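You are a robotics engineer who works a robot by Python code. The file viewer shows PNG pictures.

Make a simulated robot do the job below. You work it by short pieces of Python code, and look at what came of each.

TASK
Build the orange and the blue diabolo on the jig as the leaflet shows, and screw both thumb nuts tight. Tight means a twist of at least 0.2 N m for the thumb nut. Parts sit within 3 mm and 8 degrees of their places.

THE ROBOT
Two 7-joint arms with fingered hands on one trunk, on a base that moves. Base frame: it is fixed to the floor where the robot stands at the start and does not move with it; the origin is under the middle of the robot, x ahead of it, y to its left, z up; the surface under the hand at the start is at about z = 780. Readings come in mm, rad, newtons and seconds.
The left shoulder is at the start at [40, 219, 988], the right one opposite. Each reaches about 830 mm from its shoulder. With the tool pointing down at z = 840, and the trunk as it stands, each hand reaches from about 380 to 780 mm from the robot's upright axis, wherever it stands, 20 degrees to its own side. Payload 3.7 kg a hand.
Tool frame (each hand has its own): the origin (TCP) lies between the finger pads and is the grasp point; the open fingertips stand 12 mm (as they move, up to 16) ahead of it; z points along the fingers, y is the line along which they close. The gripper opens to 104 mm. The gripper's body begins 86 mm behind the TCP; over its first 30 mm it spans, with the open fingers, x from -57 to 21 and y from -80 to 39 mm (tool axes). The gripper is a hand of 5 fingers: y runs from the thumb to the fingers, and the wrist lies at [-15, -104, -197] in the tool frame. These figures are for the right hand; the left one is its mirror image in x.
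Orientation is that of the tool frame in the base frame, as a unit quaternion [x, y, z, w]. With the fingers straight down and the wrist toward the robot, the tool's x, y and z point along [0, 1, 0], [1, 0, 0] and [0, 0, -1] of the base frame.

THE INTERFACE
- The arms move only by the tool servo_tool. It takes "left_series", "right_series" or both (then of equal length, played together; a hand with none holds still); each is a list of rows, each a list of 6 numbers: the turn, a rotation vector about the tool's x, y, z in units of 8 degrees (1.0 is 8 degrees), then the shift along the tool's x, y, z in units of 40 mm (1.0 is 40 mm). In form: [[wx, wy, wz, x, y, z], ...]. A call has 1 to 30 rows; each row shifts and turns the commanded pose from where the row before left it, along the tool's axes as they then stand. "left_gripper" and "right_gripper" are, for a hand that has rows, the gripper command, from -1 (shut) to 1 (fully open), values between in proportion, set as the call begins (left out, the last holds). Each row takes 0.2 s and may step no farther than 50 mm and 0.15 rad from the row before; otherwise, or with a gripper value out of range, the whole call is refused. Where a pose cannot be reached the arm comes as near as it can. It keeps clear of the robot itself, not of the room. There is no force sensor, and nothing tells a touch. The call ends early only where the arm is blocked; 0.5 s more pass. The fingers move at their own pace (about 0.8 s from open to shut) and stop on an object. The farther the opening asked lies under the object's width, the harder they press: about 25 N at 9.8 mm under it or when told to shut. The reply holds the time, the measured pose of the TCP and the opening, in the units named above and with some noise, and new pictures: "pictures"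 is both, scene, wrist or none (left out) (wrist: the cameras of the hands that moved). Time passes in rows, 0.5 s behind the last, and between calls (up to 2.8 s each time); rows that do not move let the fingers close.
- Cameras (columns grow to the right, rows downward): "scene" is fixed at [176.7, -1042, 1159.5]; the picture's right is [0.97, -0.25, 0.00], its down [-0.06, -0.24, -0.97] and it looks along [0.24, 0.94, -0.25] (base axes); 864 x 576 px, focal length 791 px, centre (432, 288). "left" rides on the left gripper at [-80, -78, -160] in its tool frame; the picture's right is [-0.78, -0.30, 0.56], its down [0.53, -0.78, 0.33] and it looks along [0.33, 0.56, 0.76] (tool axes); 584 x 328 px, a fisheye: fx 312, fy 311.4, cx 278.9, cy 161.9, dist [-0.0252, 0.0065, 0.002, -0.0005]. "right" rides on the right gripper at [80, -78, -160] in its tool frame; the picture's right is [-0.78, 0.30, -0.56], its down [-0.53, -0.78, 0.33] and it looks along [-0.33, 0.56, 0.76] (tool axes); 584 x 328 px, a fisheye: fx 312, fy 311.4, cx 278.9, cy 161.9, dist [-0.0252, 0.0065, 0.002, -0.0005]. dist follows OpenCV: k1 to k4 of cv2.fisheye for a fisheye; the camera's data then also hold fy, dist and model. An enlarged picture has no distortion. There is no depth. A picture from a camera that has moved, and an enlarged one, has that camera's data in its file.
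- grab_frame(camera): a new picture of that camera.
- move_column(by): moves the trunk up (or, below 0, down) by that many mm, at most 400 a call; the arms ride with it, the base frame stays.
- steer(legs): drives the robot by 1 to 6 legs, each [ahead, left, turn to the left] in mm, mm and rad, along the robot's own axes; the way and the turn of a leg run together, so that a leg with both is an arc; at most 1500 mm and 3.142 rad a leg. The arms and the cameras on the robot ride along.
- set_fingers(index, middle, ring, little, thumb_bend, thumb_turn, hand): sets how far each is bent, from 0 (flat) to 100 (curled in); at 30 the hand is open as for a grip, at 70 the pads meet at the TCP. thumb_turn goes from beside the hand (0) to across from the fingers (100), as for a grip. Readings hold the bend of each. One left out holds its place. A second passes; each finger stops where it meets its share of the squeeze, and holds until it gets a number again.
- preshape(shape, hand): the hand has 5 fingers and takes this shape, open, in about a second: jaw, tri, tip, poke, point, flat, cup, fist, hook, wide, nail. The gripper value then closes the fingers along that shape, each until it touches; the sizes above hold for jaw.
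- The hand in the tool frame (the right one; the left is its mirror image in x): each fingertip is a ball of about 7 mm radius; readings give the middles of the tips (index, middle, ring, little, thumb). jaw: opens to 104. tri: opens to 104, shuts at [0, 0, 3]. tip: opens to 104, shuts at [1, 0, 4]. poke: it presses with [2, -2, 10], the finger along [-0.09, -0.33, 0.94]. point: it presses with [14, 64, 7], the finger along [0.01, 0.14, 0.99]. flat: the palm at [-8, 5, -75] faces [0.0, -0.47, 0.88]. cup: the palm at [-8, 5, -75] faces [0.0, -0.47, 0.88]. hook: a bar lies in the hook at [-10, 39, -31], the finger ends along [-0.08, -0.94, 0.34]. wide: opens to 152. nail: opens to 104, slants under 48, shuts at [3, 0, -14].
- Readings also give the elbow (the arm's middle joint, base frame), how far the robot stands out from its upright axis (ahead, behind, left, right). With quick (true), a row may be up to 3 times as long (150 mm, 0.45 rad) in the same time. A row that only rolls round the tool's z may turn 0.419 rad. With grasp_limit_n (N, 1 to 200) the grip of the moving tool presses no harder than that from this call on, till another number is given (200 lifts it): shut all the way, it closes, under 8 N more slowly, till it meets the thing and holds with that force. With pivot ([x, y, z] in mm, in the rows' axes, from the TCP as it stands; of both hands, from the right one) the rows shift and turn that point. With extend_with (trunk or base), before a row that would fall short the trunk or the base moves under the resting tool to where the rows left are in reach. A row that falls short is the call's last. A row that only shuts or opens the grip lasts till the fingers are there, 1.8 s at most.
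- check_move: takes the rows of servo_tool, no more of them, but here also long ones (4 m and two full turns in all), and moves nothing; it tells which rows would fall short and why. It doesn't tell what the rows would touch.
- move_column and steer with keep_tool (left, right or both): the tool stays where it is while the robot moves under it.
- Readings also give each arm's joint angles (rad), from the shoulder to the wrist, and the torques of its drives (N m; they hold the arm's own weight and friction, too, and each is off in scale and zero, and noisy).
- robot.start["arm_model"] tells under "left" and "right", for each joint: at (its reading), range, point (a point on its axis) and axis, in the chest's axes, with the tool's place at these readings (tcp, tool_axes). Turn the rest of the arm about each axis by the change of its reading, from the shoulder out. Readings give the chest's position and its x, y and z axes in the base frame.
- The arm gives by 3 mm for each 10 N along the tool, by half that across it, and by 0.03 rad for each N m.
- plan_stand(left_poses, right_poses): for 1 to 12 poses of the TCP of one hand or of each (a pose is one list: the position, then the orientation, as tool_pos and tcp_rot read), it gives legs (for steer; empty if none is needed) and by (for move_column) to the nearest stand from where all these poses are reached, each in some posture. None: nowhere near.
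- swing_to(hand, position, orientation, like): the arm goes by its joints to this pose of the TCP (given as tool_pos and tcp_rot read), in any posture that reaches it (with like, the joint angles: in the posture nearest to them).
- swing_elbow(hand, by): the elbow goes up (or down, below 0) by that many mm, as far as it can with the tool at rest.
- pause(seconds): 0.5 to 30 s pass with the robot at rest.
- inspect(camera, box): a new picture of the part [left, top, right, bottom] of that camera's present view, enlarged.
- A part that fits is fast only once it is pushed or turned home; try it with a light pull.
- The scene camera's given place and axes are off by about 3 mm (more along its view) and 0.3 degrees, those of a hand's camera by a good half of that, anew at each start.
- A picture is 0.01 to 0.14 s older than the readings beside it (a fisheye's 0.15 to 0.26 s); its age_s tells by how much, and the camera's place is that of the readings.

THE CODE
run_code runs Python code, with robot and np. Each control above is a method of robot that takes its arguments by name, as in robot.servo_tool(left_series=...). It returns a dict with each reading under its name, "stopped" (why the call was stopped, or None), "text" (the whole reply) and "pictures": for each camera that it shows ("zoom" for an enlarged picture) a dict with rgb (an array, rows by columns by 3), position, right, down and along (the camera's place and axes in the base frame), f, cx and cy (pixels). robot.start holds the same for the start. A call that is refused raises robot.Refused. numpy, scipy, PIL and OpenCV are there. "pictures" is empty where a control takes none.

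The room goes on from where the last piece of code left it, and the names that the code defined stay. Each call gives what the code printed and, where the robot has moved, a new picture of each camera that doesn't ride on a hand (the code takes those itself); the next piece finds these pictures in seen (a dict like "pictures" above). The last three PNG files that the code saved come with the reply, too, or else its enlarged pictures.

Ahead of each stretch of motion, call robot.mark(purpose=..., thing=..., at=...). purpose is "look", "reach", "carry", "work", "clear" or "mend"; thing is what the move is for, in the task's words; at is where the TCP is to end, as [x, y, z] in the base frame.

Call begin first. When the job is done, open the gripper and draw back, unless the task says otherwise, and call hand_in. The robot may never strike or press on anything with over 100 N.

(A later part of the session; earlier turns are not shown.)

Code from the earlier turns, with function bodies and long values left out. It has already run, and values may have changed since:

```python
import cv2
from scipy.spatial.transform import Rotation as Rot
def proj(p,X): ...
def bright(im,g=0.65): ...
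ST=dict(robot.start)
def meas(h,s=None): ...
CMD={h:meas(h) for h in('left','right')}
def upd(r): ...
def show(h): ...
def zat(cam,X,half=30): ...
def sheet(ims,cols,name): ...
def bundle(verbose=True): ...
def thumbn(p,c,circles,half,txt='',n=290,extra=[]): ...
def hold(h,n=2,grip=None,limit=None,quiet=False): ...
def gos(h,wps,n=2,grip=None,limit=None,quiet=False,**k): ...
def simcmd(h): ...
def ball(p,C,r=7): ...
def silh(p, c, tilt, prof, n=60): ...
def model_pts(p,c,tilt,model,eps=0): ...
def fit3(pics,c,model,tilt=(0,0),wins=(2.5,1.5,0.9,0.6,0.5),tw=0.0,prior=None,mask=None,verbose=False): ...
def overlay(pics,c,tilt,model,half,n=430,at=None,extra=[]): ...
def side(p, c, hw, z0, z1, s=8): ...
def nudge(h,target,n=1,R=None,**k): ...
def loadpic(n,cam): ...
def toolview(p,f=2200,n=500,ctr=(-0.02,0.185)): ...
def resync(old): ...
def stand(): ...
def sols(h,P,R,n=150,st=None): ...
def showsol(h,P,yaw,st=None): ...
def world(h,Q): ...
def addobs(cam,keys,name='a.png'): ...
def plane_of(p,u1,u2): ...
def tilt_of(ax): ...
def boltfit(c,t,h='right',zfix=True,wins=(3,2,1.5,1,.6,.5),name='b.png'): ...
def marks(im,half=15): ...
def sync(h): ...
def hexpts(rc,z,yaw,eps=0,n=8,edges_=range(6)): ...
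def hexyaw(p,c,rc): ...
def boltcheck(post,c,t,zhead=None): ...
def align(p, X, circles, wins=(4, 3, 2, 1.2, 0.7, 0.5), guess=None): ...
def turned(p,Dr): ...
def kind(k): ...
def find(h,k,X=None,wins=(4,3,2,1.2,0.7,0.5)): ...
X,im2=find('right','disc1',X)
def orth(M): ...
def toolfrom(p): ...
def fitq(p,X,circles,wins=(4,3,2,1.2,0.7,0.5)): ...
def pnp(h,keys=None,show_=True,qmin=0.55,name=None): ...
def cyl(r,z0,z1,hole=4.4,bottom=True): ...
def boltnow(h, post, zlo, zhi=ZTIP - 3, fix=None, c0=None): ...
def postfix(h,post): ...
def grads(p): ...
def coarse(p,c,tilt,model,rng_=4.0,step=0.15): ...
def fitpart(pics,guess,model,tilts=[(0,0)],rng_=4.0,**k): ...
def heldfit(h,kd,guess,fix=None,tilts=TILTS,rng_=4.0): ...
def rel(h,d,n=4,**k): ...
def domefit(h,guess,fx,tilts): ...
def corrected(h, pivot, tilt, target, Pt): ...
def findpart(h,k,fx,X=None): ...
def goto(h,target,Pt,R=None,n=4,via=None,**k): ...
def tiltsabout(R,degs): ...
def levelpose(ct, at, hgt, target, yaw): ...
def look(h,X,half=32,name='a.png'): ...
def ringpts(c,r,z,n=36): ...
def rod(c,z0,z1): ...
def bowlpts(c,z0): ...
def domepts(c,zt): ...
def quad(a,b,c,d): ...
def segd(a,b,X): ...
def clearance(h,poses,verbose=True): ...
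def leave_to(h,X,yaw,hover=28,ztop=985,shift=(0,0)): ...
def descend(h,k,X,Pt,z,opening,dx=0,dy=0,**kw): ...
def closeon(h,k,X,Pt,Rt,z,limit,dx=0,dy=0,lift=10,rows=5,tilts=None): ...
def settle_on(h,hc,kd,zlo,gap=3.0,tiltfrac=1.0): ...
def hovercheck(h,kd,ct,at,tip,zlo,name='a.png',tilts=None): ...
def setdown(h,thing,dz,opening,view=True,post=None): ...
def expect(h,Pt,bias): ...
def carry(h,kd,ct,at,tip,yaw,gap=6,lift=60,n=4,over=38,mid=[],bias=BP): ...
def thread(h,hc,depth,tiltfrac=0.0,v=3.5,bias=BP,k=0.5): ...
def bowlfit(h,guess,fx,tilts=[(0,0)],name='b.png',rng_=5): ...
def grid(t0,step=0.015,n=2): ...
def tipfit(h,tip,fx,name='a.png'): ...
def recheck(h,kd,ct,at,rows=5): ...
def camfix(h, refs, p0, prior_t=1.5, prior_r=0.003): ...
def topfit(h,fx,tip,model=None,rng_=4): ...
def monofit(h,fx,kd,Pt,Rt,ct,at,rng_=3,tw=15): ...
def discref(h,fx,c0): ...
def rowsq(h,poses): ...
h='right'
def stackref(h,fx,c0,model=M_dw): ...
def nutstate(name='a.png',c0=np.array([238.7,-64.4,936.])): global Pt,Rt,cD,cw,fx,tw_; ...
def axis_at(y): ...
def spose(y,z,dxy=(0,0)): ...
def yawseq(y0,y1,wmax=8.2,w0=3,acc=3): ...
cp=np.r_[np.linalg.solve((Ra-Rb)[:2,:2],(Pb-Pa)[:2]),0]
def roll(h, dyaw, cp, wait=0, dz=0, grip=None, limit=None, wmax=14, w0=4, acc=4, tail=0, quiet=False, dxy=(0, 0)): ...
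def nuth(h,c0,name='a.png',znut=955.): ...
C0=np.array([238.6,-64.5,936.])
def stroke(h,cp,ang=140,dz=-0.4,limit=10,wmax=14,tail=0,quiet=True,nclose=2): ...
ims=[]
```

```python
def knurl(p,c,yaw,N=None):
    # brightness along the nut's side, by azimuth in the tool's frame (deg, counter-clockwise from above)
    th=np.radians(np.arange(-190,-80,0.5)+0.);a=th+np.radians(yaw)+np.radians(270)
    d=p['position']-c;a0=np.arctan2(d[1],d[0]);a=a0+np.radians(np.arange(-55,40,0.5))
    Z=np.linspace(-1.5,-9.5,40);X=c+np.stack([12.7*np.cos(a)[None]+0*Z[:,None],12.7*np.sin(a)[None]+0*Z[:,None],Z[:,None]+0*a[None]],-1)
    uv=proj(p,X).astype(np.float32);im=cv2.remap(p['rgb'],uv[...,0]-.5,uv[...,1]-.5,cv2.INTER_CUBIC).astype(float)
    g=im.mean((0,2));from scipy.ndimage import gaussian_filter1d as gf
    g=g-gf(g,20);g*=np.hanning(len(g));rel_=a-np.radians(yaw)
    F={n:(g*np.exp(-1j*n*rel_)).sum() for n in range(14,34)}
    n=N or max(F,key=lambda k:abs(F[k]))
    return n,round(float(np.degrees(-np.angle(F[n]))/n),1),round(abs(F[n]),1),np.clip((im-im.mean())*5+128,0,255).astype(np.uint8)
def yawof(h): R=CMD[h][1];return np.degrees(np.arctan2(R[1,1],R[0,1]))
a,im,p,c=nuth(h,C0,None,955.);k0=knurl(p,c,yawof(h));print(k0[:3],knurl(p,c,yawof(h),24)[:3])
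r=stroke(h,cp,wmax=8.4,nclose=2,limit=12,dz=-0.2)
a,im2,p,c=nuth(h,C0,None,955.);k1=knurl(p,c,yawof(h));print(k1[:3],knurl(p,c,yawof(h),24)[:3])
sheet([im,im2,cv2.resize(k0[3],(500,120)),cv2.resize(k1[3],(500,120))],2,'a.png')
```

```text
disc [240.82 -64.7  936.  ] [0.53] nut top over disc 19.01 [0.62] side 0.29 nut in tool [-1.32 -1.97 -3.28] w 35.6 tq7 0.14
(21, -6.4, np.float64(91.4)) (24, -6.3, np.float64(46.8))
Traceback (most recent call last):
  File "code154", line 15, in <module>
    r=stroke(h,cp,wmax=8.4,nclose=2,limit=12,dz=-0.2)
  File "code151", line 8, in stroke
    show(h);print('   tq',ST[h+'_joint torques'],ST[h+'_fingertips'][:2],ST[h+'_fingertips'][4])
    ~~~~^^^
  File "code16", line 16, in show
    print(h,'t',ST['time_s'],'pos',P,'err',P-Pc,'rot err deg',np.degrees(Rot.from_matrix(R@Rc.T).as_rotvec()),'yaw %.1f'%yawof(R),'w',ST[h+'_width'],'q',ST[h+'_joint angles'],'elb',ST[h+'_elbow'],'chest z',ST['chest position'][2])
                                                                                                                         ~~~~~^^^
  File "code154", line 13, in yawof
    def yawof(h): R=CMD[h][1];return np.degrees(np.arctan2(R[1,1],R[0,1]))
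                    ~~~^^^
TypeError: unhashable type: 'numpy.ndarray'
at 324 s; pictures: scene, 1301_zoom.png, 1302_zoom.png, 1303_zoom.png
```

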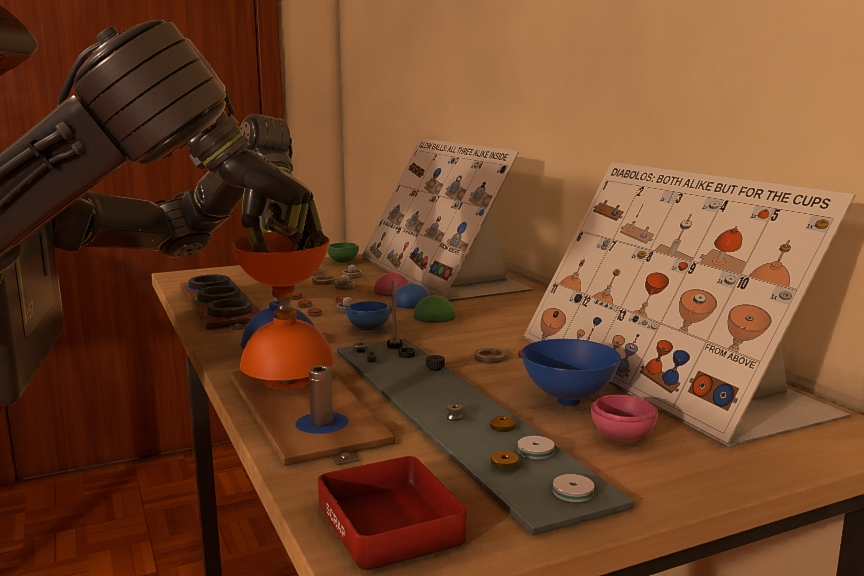

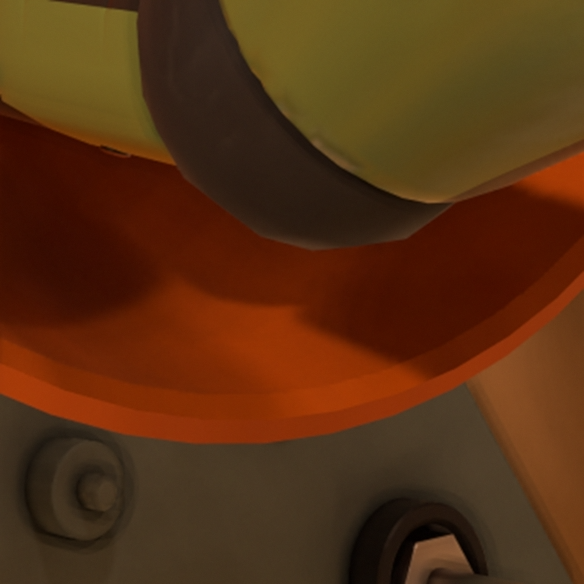

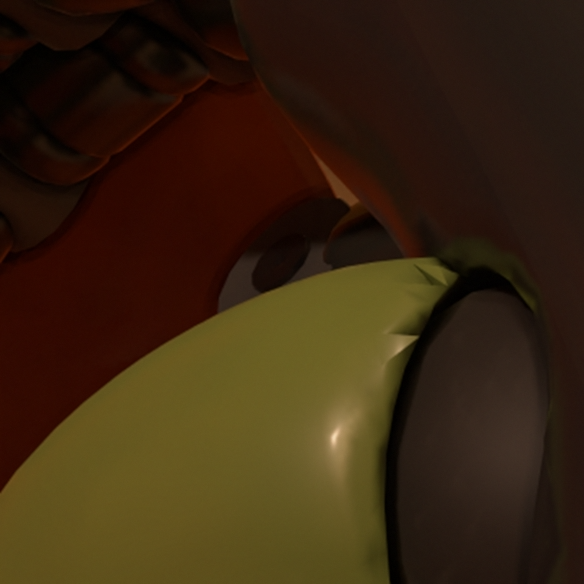

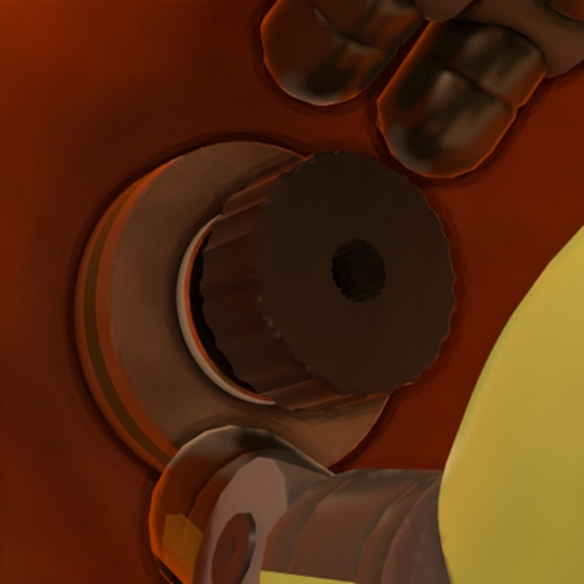

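```python
def yawof(R): return np.degrees(np.arctan2(R[1,1],R[0,1]))
show(h);print(ST[h+'_fingertips'],ST[h+'_joint torques'])
a,im2,p,c=nuth(h,C0,None,955.);k1=knurl(p,c,yawof(CMD[h][1]));print(k1[:3],knurl(p,c,yawof(CMD[h][1]),20)[:3],knurl(p,c,yawof(CMD[h][1]),24)[:3])
sheet([im,im2,cv2.resize(k0[3],(500,120)),cv2.resize(k1[3],(500,120))],2,'a.png')
```

```text
right t 323.9 pos [238.9 -65.1 951.4] err [-0.75 -0.88  0.51] rot err deg [ 0.    0.   -0.27] yaw -5.3 w 17.6 q [2.185, 0.468, -1.607, 2.101, 1.525, -1.595, 1.71] elb [125.0, -365.3, 1157.2] chest z 987.0
[[8.0, 13.7, 4.3], [-7.4, 14.6, 3.9], [-24.8, -4.8, -65.6], [-36.2, -3.8, -71.6], [0.0, -19.3, 3.2]] [10.38, -0.25, 4.57, -2.96, -0.63, -0.33, 0.11]
disc [236.7  -67.54 936.  ] [0.59] nut top over disc 17.84 [0.64] side 0.36 nut in tool [-3.16 -2.46 -2.83] w 17.6 tq7 0.11
(16, 2.2, np.float64(109.7)) (20, 6.4, np.float64(37.2)) (24, 6.9, np.float64(97.3))
at 324 s; pictures: a.png
```

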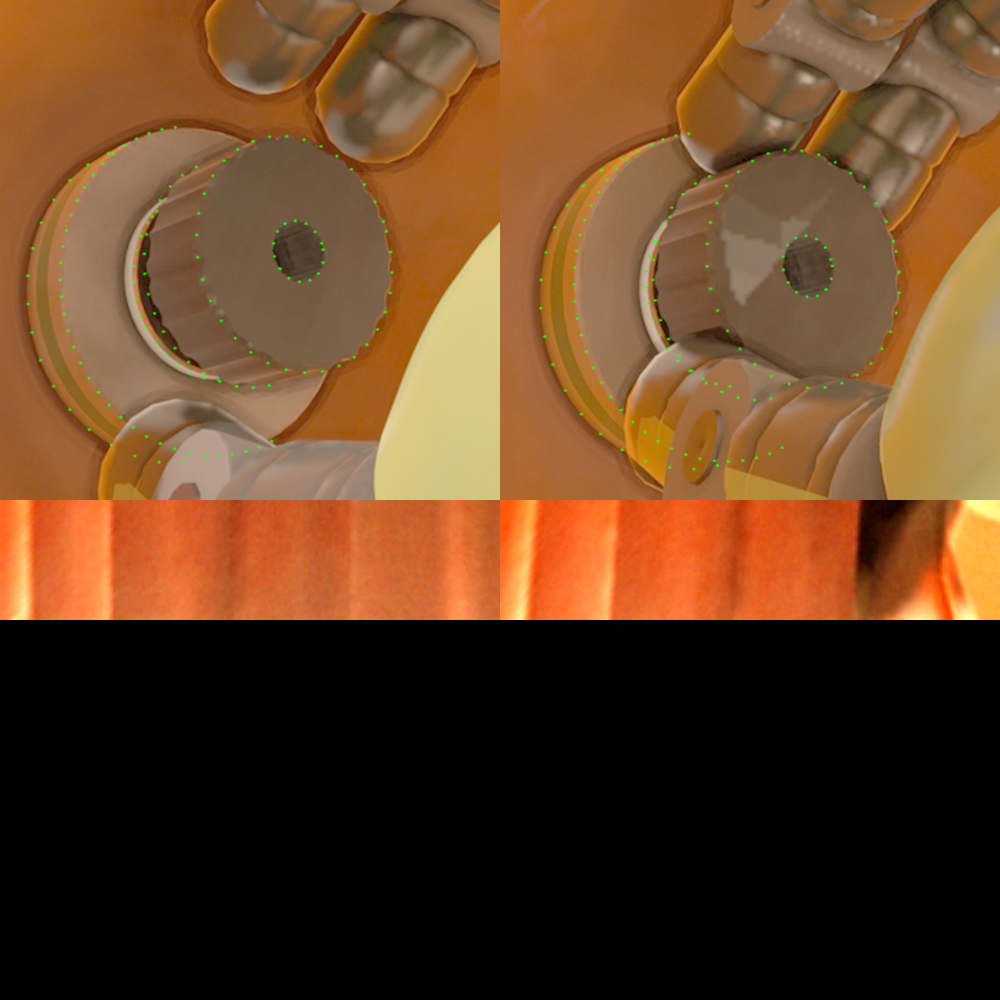

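```python
def kstrip(p,c):
    d=p['position']-c;a0=np.arctan2(d[1],d[0]);a=a0+np.radians(np.arange(-60,12,0.25))
    Z=np.linspace(-1.5,-9.5,40);X=c+np.stack([12.7*np.cos(a)[None]+0*Z[:,None],12.7*np.sin(a)[None]+0*Z[:,None],Z[:,None]+0*a[None]],-1)
    uv=proj(p,X).astype(np.float32);im=cv2.remap(p['rgb'],uv[...,0]-.5,uv[...,1]-.5,cv2.INTER_CUBIC).astype(float).mean(2)
    from scipy.ndimage import gaussian_filter1d as gf
    g=im.mean(0);g=g-gf(g,24);F=(g*np.hanning(len(g))*np.exp(-24j*(a-a0))).sum()
    im=im-gf(im.mean(0),40)[None]
    return round(float(np.degrees(-np.angle(F))/24),1),cv2.resize(np.repeat(np.clip(im*12+128,0,255).astype(np.uint8)[...,None],3,2),(400,80))
def nutlook(zn=954.5):
    a,im,p,c=nuth(h,C0,None,zn);ph,ks=kstrip(p,c);print('   phase',ph)
    return a,ph,np.vstack([cv2.resize(im,(400,400)),ks])
roll(h,140,cp,wait=2,grip=36,wmax=13,quiet=True)
a,ph0,im=nutlook();ims=[im]
for k in range(3):
    r=stroke(h,cp,ang=140/3,wmax=8.4,nclose=3 if k==0 else 0,limit=15,dz=0)
    a,ph,im=nutlook();ims.append(im)
    dph=(ph-ph0+7.5)%15-7.5;ft=ST[h+'_fingertips']
    if abs(dph)>3.0 or abs(ft[0][1]-ft[1][1])>3.5 or r.get('stopped'): print('LAG',dph);break
    ph0=ph
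sheet(ims,4,'a.png')
```

```text
disc [240.39 -64.49 936.  ] [0.56] nut top over disc 18.50 [0.69] side 0.13 nut in tool [-1.26 -1.18 -2.86] w 35.6 tq7 0.09
   phase 6.8
right t 331.3 pos [238.  -63.9 951. ] err [-1.09  0.43  0.11] rot err deg [ 0.12  0.23 -0.28] yaw 88.1 w 17.7 q [1.775, 0.675, -1.297, 1.838, 2.035, -1.288, -0.3] elb [140.0, -423.0, 1046.4] chest z 990.4
   tq [11.76, -0.24, 6.83, -1.25, 0.07, 0.71, 0.17] [[9.0, 14.9, 3.3], [-8.9, 17.2, 3.8]] [-0.6, -16.5, 3.1]
disc [238.05 -63.23 936.  ] [0.61] nut top over disc 18.75 [0.57] side 0.26 nut in tool [-1.5   0.02 -2.69] w 17.7 tq7 0.17
   phase 6.3
right t 333.1 pos [238.8 -62.6 951.1] err [-0.54  1.56  0.21] rot err deg [ 0.09  0.21 -0.08] yaw 41.6 w 17.7 q [2.019, 0.7, -1.496, 2.093, 1.625, -1.22, 0.763] elb [113.5, -425.6, 1100.6] chest z 986.8
   tq [10.33, -1.64, 5.91, -3.05, -0.64, 0.37, 0.11] [[9.0, 14.9, 3.3], [-8.9, 17.2, 3.8]] [-0.6, -16.5, 3.1]
disc [241.05 -63.96 936.  ] [0.72] nut top over disc 18.96 [0.67] side 0.58 nut in tool [-1.98  0.64 -1.97] w 17.7 tq7 0.11
   phase -7.0
right t 334.9 pos [239.9 -64.5 952.1] err [ 0.25 -0.28  1.21] rot err deg [ 0.09  0.24 -0.27] yaw -5.3 w 17.7 q [2.199, 0.468, -1.623, 2.096, 1.534, -1.578, 1.705] elb [120.2, -361.9, 1161.6] chest z 987.2
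   tq [10.48, 0.82, 4.79, -3.69, -1.0, -0.49, 0.15] [[9.0, 14.9, 3.3], [-8.4, 16.4, 3.6]] [-1.0, -15.7, 3.3]
disc [239.82 -65.65 936.  ] [0.63] nut top over disc 18.16 [0.58] side 0.22 nut in tool [-2.56  0.71 -1.14] w 17.7 tq7 0.15
   phase -2.0
LAG 5.0
at 335 s; pictures: scene, a.png
```

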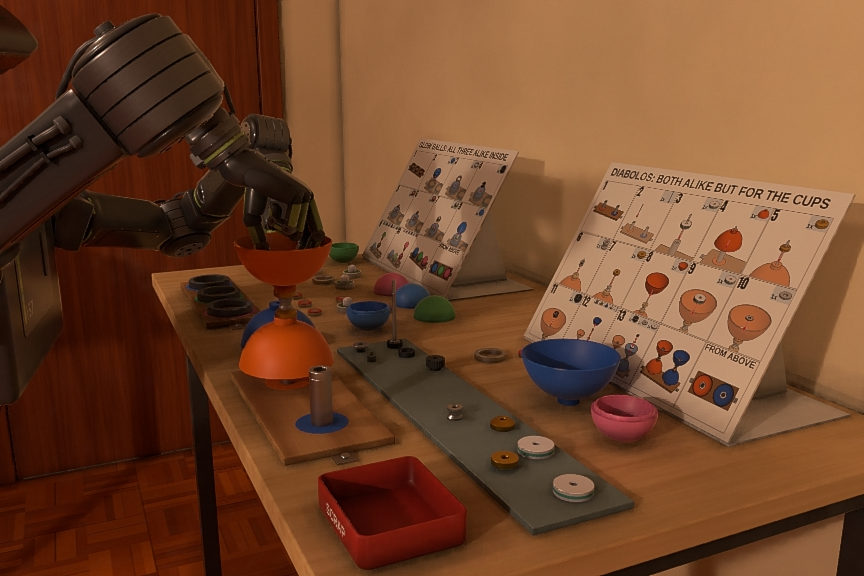

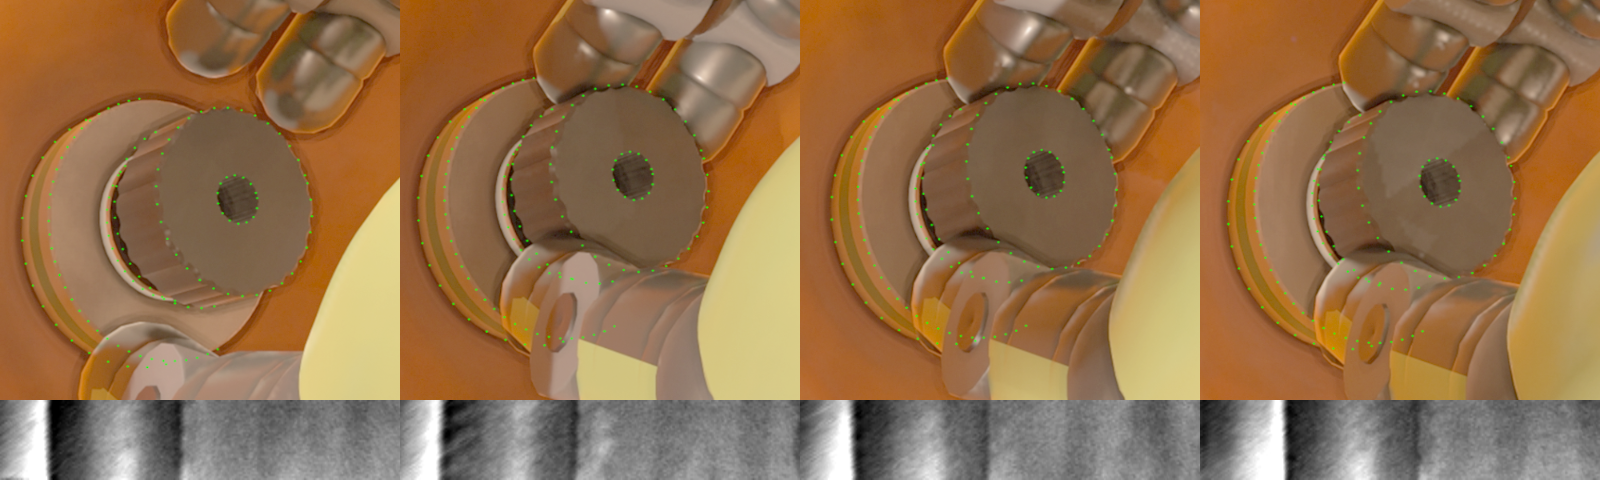

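```python
roll(h,140,cp,wait=2,grip=36,wmax=13,quiet=True)
a,ph0,im=nutlook();ims=[im]
for k in range(4):
    r=stroke(h,cp,ang=35,wmax=8.4,nclose=3 if k==0 else 0,limit=15,dz=0)
    a,ph,im=nutlook();ims.append(im)
    dph=(ph-ph0+7.5)%15-7.5;ft=ST[h+'_fingertips']
    if abs(dph)>3.0 or abs(ft[0][1]-ft[1][1])>3.5 or r.get('stopped'): print('LAG',dph);break
    ph0=ph
sheet(ims,5,'a.png')
```

```text
disc [239.17 -65.88 936.  ] [0.47] nut top over disc 18.36 [0.56] side 0.12 nut in tool [-0.44 -1.08 -4.2 ] w 36.4 tq7 0.16
   phase -3.9
right t 342.3 pos [238.3 -65.8 951.2] err [-0.75 -1.39  0.31] rot err deg [-0.15  0.45 -0.02] yaw 100.0 w 16.2 q [1.777, 0.628, -1.307, 1.738, 2.155, -1.365, -0.545] elb [145.9, -411.3, 1045.8] chest z 983.2
   tq [13.52, 0.31, 7.71, -1.52, 0.27, 0.74, 0.18] [[9.2, 13.3, 4.3], [-7.7, 15.4, 3.9]] [-2.8, -18.1, 2.3]
disc [241.54 -66.33 936.  ] [0.5] nut top over disc 19.00 [0.6] side 0.20 nut in tool [-2.9  -1.98 -4.06] w 16.2 tq7 0.18
   phase -0.8
LAG 3.0999999999999996
at 342 s; pictures: scene, a.png
```

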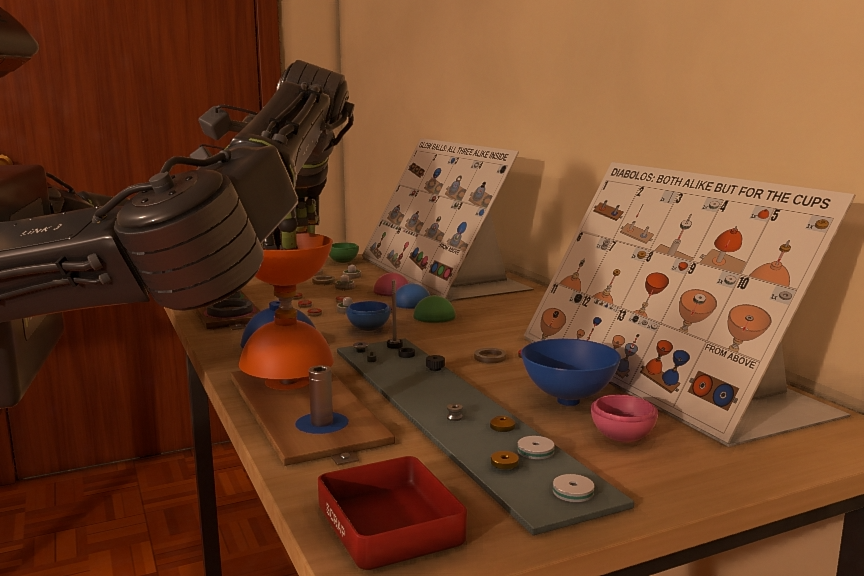

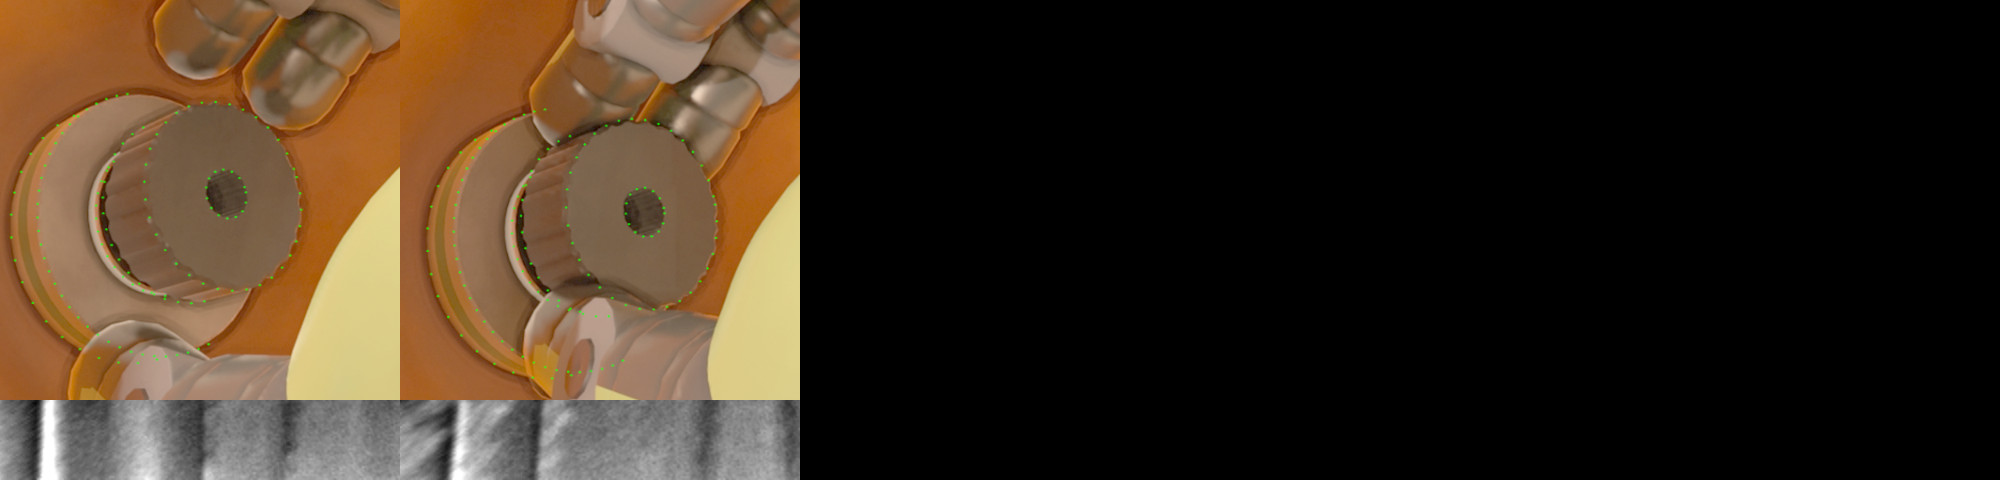

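```python
r=robot.grab_frame(camera='right');print(r.keys());print(r['text'][:600])
r=robot.check_move(right_series=[[0]*6]);print(r.keys())
sheet([bright(side(zat('scene',np.array([238.6,-64.4,890.]),70),np.array([238.6,-64.4,890.]),70,800,990,4))],1,'a.png')
```

```text
dict_keys(['stopped', 'text', 'taken', 'pictures'])
taken
dict_keys(['stopped', 'text', 'every row is in reach', 'right fingertips at the last pose, as now bent (base frame)', 'pictures'])
at 342 s; pictures: scene, a.png
```

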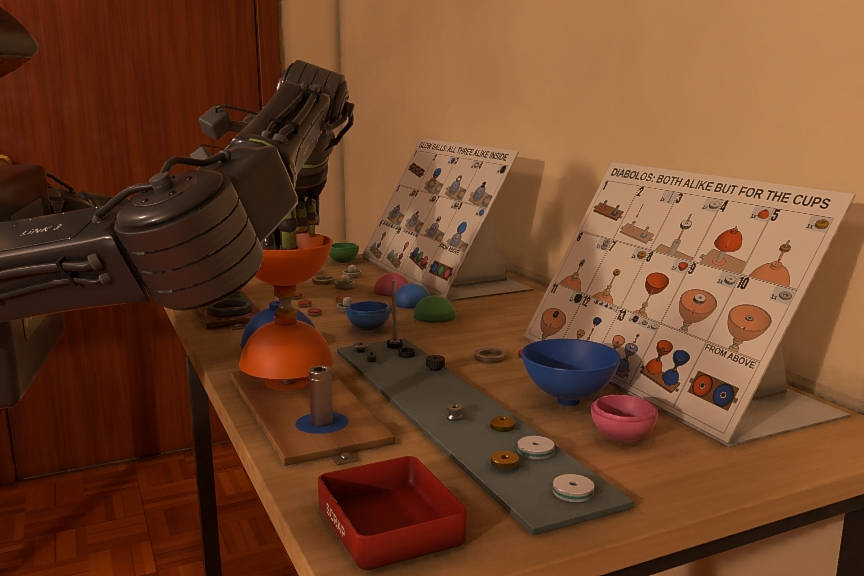

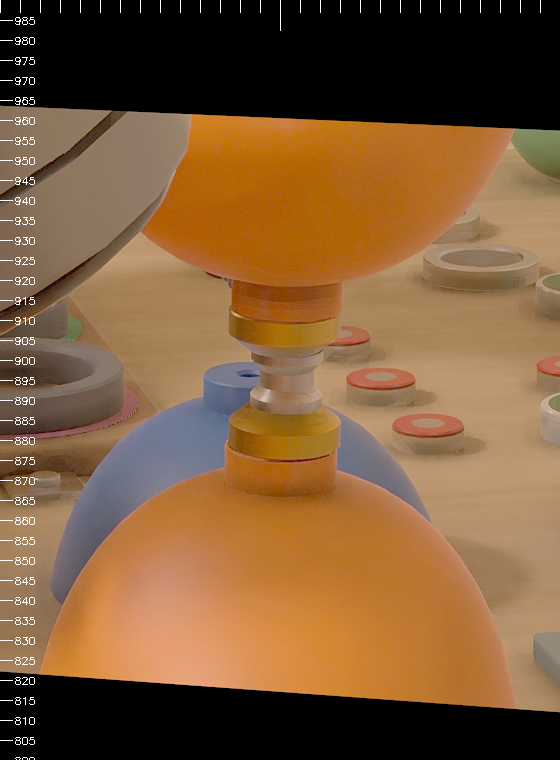

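```python
ph0=ph;ims=[im]
r=stroke(h,cp,ang=12,wmax=4,nclose=2,limit=30,dz=0)
a,ph,im=nutlook();ims.append(im);print('lag',(ph-ph0+2)%15-2)
sheet(ims,5,'a.png')
```

```text
right t 343.8 pos [238.5 -65.7 951.6] err [-0.59 -1.37  0.71] rot err deg [ 0.24  0.45 -0.06] yaw 87.9 w 14.3 q [1.81, 0.681, -1.332, 1.831, 2.063, -1.271, -0.309] elb [138.5, -425.7, 1049.4] chest z 983.2
   tq [13.61, 0.29, 7.24, -2.1, -0.14, 0.93, 0.26] [[7.4, 13.9, 4.2], [-8.5, 15.3, 3.7]] [0.1, -17.3, 2.9]
disc [237.58 -64.54 936.  ] [0.52] nut top over disc 18.61 [0.53] side 0.14 nut in tool [-1.72 -1.3  -2.86] w 14.3 tq7 0.26
   phase 5.5
lag 6.300000000000001
at 344 s; pictures: scene, a.png
```

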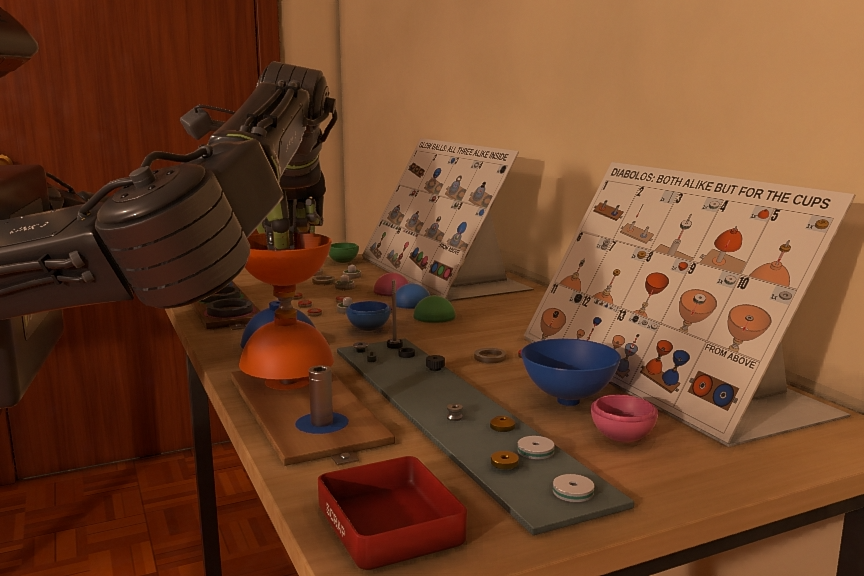

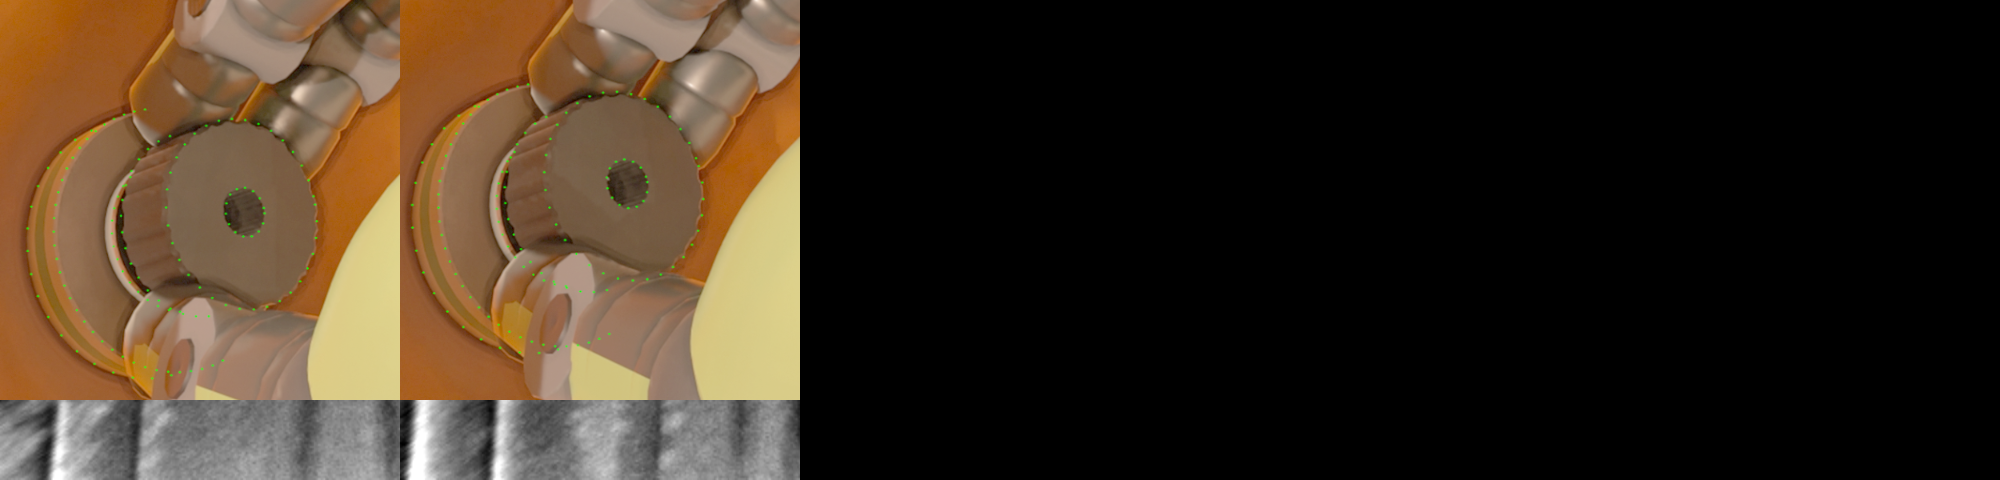

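```python
for k in range(2):
    ph0=ph
    r=stroke(h,cp,ang=12,wmax=4,nclose=0,limit=30,dz=0)
    a,ph,im=nutlook();ims.append(im);print('lag',(ph-ph0+1.5)%15-1.5)
    if ST[h+'_joint torques'][6]>0.55 or r.get('stopped'): break
sheet(ims,5,'a.png')
```

```text
right t 344.8 pos [237.5 -64.  950.6] err [-1.64  0.27 -0.29] rot err deg [0.38 0.3  0.11] yaw 76.1 w 14.2 q [1.869, 0.716, -1.389, 1.916, 1.963, -1.192, -0.058] elb [126.4, -432.9, 1065.9] chest z 986.0
   tq [12.43, -0.04, 6.65, -2.09, -0.34, 0.71, 0.26] [[8.1, 12.9, 3.9], [-8.5, 15.3, 3.7]] [-1.5, -17.0, 3.4]
disc [239.25 -65.   936.  ] [0.61] nut top over disc 18.68 [0.53] side 0.17 nut in tool [-2.67 -1.51 -2.82] w 14.2 tq7 0.26
   phase -5.2
lag 4.300000000000001
right t 345.8 pos [238.  -64.  950.7] err [-1.2   0.21 -0.19] rot err deg [0.16 0.2  0.23] yaw 64.2 w 14.8 q [1.925, 0.73, -1.431, 1.988, 1.843, -1.162, 0.222] elb [122.1, -435.8, 1075.4] chest z 986.0
   tq [12.59, -0.97, 7.22, -3.01, -0.62, 0.94, 0.27] [[8.1, 12.9, 3.9], [-8.5, 15.3, 3.7]] [-2.9, -16.9, 1.8]
disc [240.66 -66.74 936.  ] [0.61] nut top over disc 18.23 [0.52] side 0.21 nut in tool [-2.65 -1.55 -3.19] w 14.8 tq7 0.27
   phase -1.7
lag 3.5
at 346 s; pictures: scene, a.png
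```

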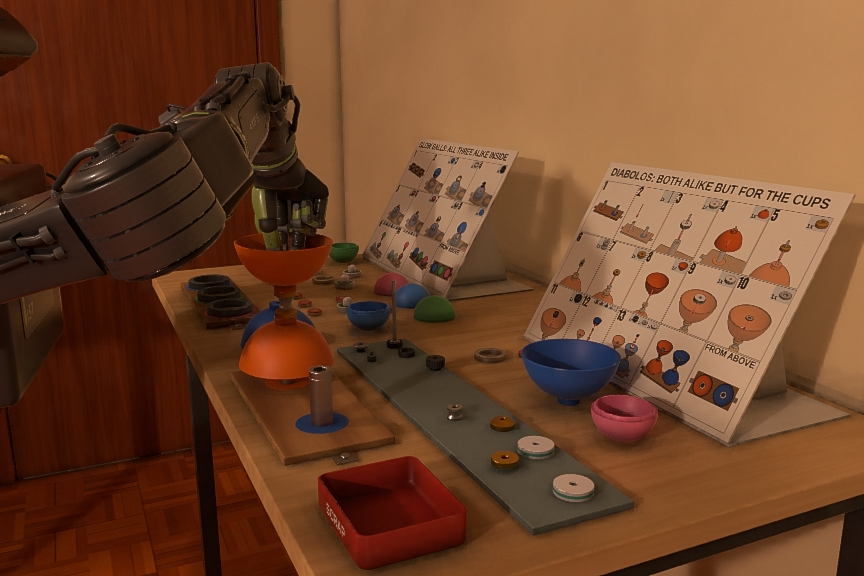

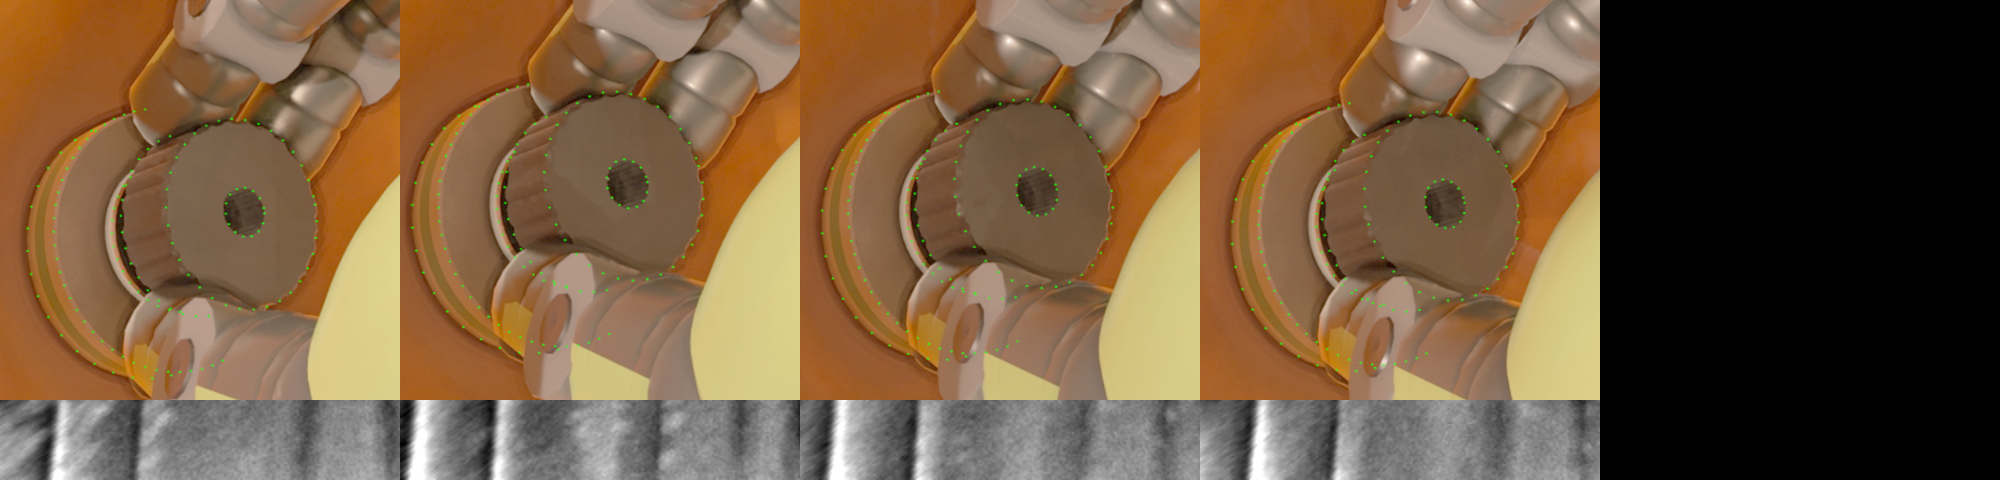

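```python
ims=[im]
for k in range(4):
    ph0=ph
    r=stroke(h,cp,ang=12,wmax=4,nclose=0,limit=30,dz=0)
    a,ph,im=nutlook();ims.append(im);lag=(ph-ph0+1.5)%15-1.5;print('lag',lag)
    ft=ST[h+'_fingertips']
    if ST[h+'_joint torques'][6]>0.45 or r.get('stopped') or lag>10.5 or abs(ft[0][1]-ft[1][1])>5: break
sheet(ims,5,'a.png')
```

```text
right t 346.8 pos [237.9 -64.  950.8] err [-1.37  0.18 -0.09] rot err deg [ 0.18  0.18 -0.17] yaw 51.8 w 14.9 q [2.0, 0.726, -1.491, 2.056, 1.726, -1.159, 0.518] elb [115.7, -432.3, 1090.7] chest z 986.4
   tq [12.1, -0.9, 6.96, -2.91, -0.68, 0.5, 0.3] [[8.1, 12.9, 3.9], [-8.5, 15.3, 3.7]] [0.1, -17.0, 2.5]
disc [237.83 -65.29 936.  ] [0.59] nut top over disc 18.28 [0.6] side 0.15 nut in tool [-2.23 -1.58 -2.86] w 14.9 tq7 0.3
   phase -4.9
lag 11.8
at 347 s; pictures: scene, a.png
```

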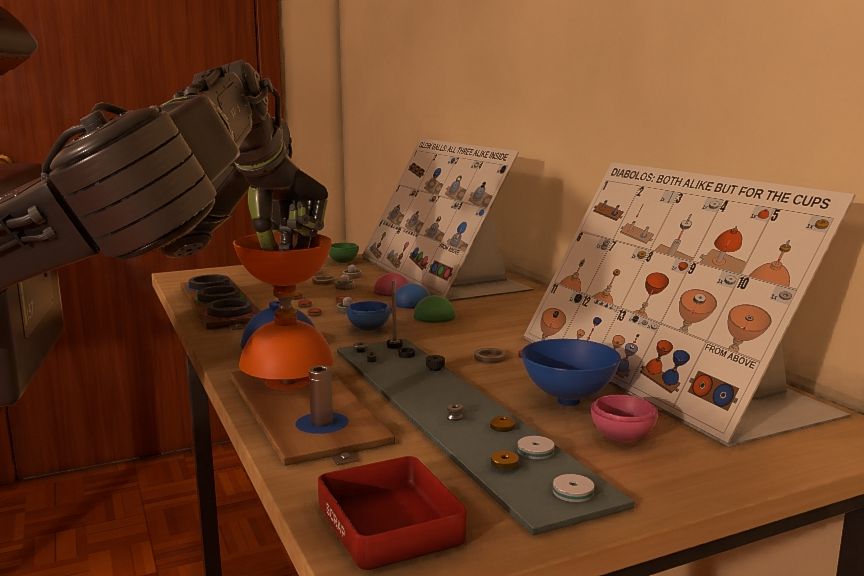

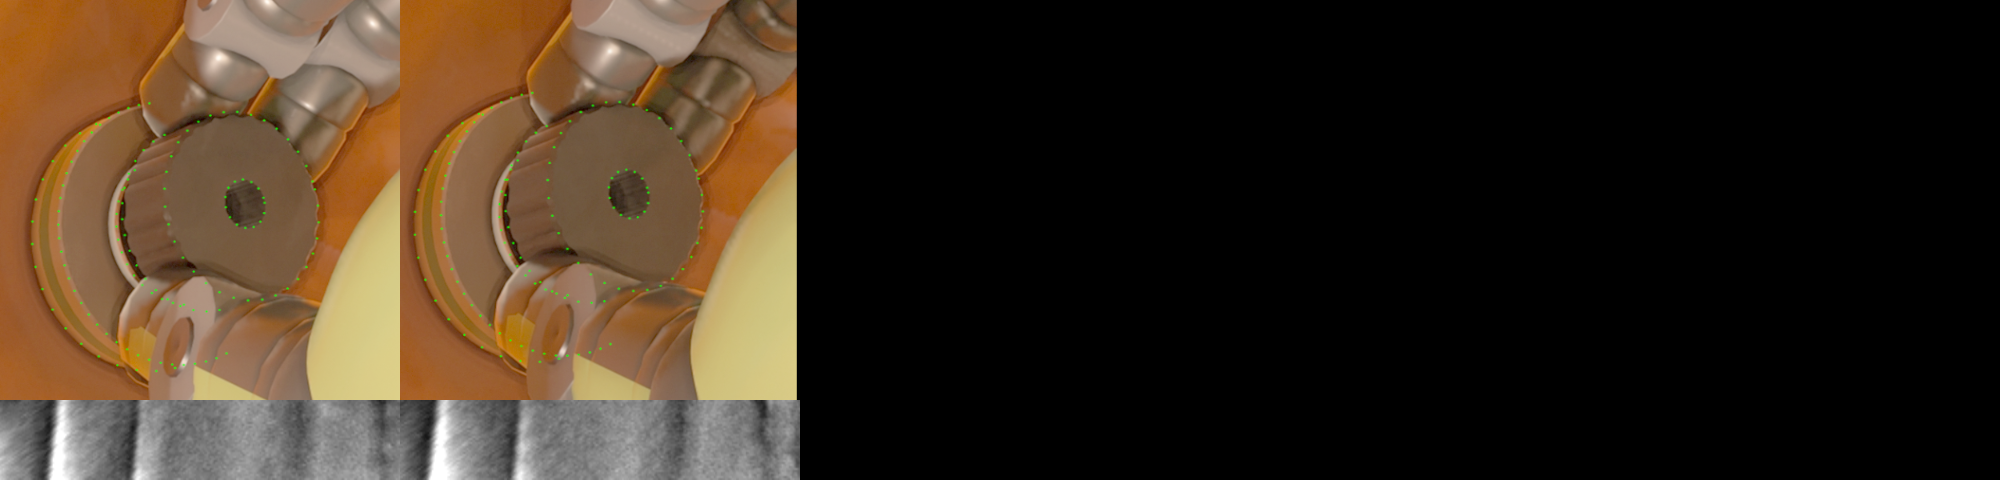

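```python
ims=[im]
for k in range(4):
    ph0=ph
    r=stroke(h,cp,ang=7,wmax=4,nclose=0,limit=30,dz=0)
    a,ph,im=nutlook();ims.append(im);lag=(ph-ph0+4)%15-4;print('lag',lag)
    ft=ST[h+'_fingertips']
    if ST[h+'_joint torques'][6]>0.5 or r.get('stopped') or abs(ft[0][1]-ft[1][1])>5: break
sheet(ims,5,'a.png')
```

```text
right t 347.6 pos [241.4 -62.  955.8] err [2.08 2.16 4.91] rot err deg [ 0.5  -0.58 -0.43] yaw 44.6 w 10.6 q [2.037, 0.709, -1.508, 2.075, 1.658, -1.183, 0.689] elb [113.1, -431.6, 1100.4] chest z 986.5
   tq [8.22, -1.54, 2.93, -0.95, 0.3, -0.74, 0.09] [[6.6, -1.2, -1.0], [-10.1, 0.5, -3.2]] [15.0, 7.5, -8.4]
disc [241.51 -69.62 936.  ] [0.21] nut top over disc 11.99 [0.3] side 1.33 nut in tool [-8.14 -7.78 11.15] w 10.6 tq7 0.09
   phase -1.2
lag 3.7
right t 350.2 pos [238.9 -65.2 953.3] err [-0.47 -1.05  2.41] rot err deg [-0.1   0.05 -0.46] yaw 37.5 w 0.0 q [2.068, 0.688, -1.529, 2.101, 1.613, -1.23, 0.852] elb [115.2, -425.7, 1109.7] chest z 986.3
   tq [9.48, -1.08, 5.23, -2.47, -0.45, 0.23, 0.16] [[4.7, -6.5, -0.9], [-11.1, -11.5, -6.2]] [15.0, 18.1, -8.5]
disc [233.28 -66.8  936.  ] [0.25] nut top over disc 14.87 [0.37] side 3.52 nut in tool [-1.16 -9.46  4.46] w 0.0 tq7 0.16
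   phase 3.4
lag 4.6
right t 351.1 pos [239.2 -64.4 953.4] err [-0.22 -0.25  2.51] rot err deg [ 0.14 -0.21 -0.23] yaw 30.8 w 0.0 q [2.094, 0.665, -1.546, 2.119, 1.567, -1.274, 1.005] elb [112.4, -419.1, 1120.8] chest z 987.3
   tq [9.26, -0.84, 4.7, -2.13, -0.57, 0.16, 0.11] [[5.8, -7.8, -0.3], [-11.1, -11.5, -6.2]] [16.8, 18.3, -8.2]
disc [241.83 -67.6  936.  ] [0.24] nut top over disc 15.61 [0.3] side 1.51 nut in tool [-4.98  1.54  3.42] w 0.0 tq7 0.11
   phase 2.5
lag -0.8999999999999999
right t 352.0 pos [239.1 -64.  953.5] err [-0.36  0.15  2.61] rot err deg [-0.22 -0.13 -0.59] yaw 23.4 w 0.0 q [2.145, 0.632, -1.583, 2.129, 1.546, -1.319, 1.161] elb [109.8, -410.7, 1130.7] chest z 984.8
   tq [8.51, -0.66, 4.9, -2.63, -0.44, 0.21, 0.1] [[5.8, -7.8, -0.3], [-11.1, -11.5, -6.2]] [16.8, 18.3, -8.2]
disc [233.15 -65.17 936.  ] [0.23] nut top over disc 14.73 [0.33] side 3.86 nut in tool [-0.49 -8.87  4.69] w 0.0 tq7 0.1
   phase 1.4
lag -1.1
at 352 s; pictures: scene, a.png
```

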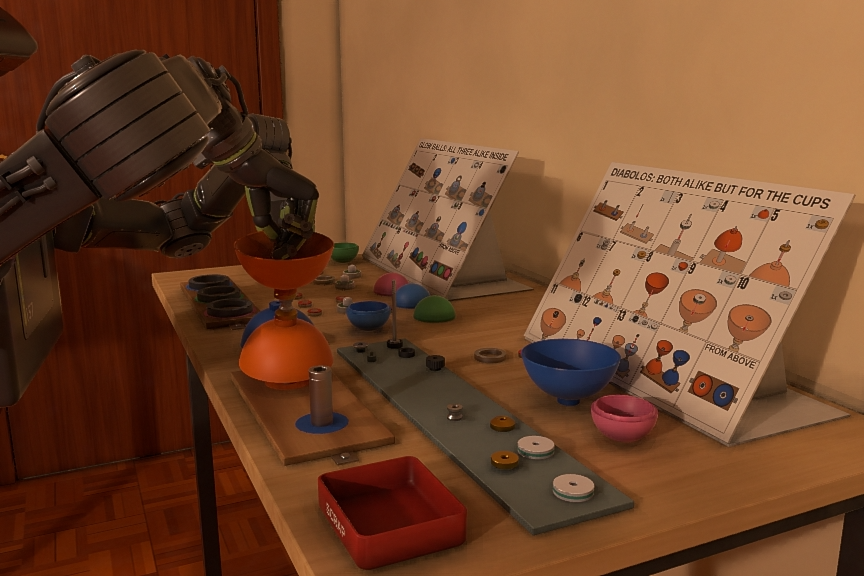

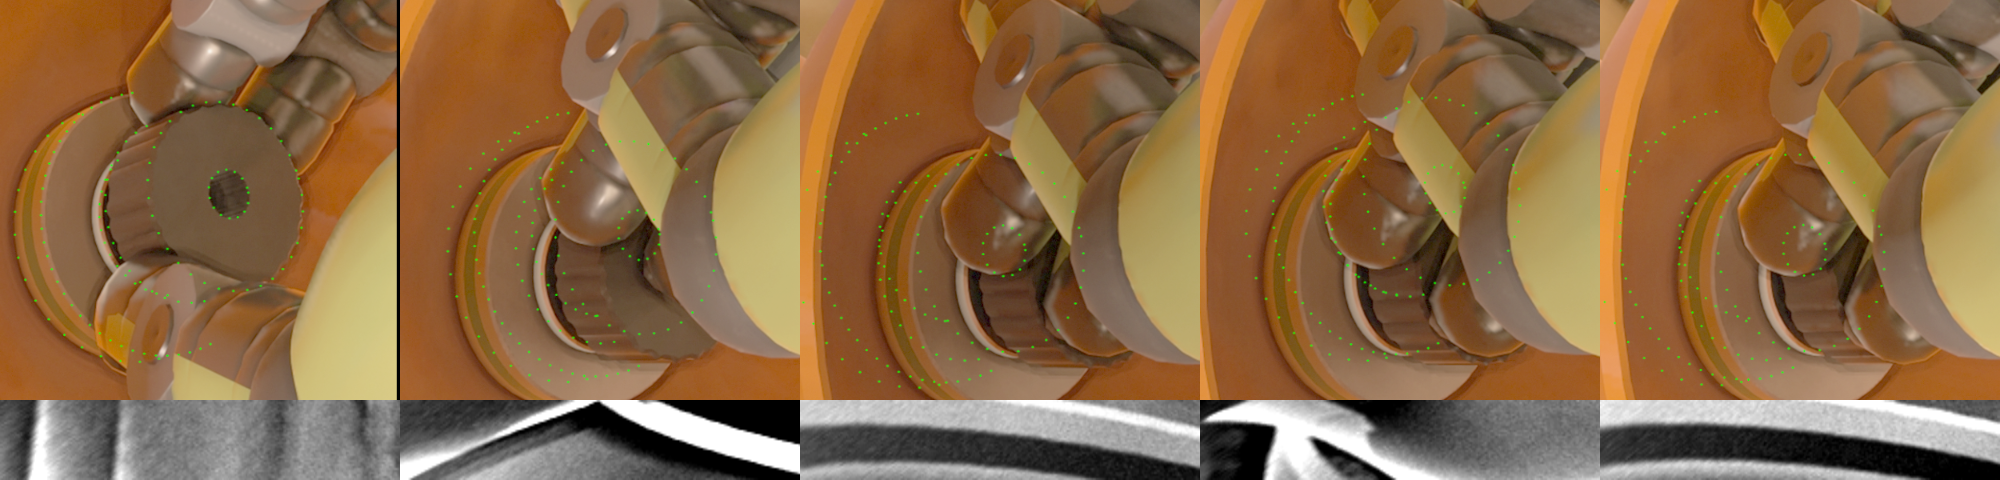

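```python
print(ST['right_bend'],ST['right_fingertips'])
c=np.array([238.6,-64.4,900.])
p1=zat('scene',c,110);p2=zat('right',np.array([238.6,-64.4,955.]),70)
sheet([side(p1,c,90,800,1040,3),bright(p2['rgb'])],2,'a.png')
```

```text
[74.0, 77.0, 100.0, 100.0, 83.0, 95.0] [[5.8, -7.8, -0.3], [-11.1, -11.5, -6.2], [-24.3, -3.8, -65.3], [-36.7, -4.6, -71.2], [16.8, 18.3, -8.2]]
at 352 s; pictures: a.png
```

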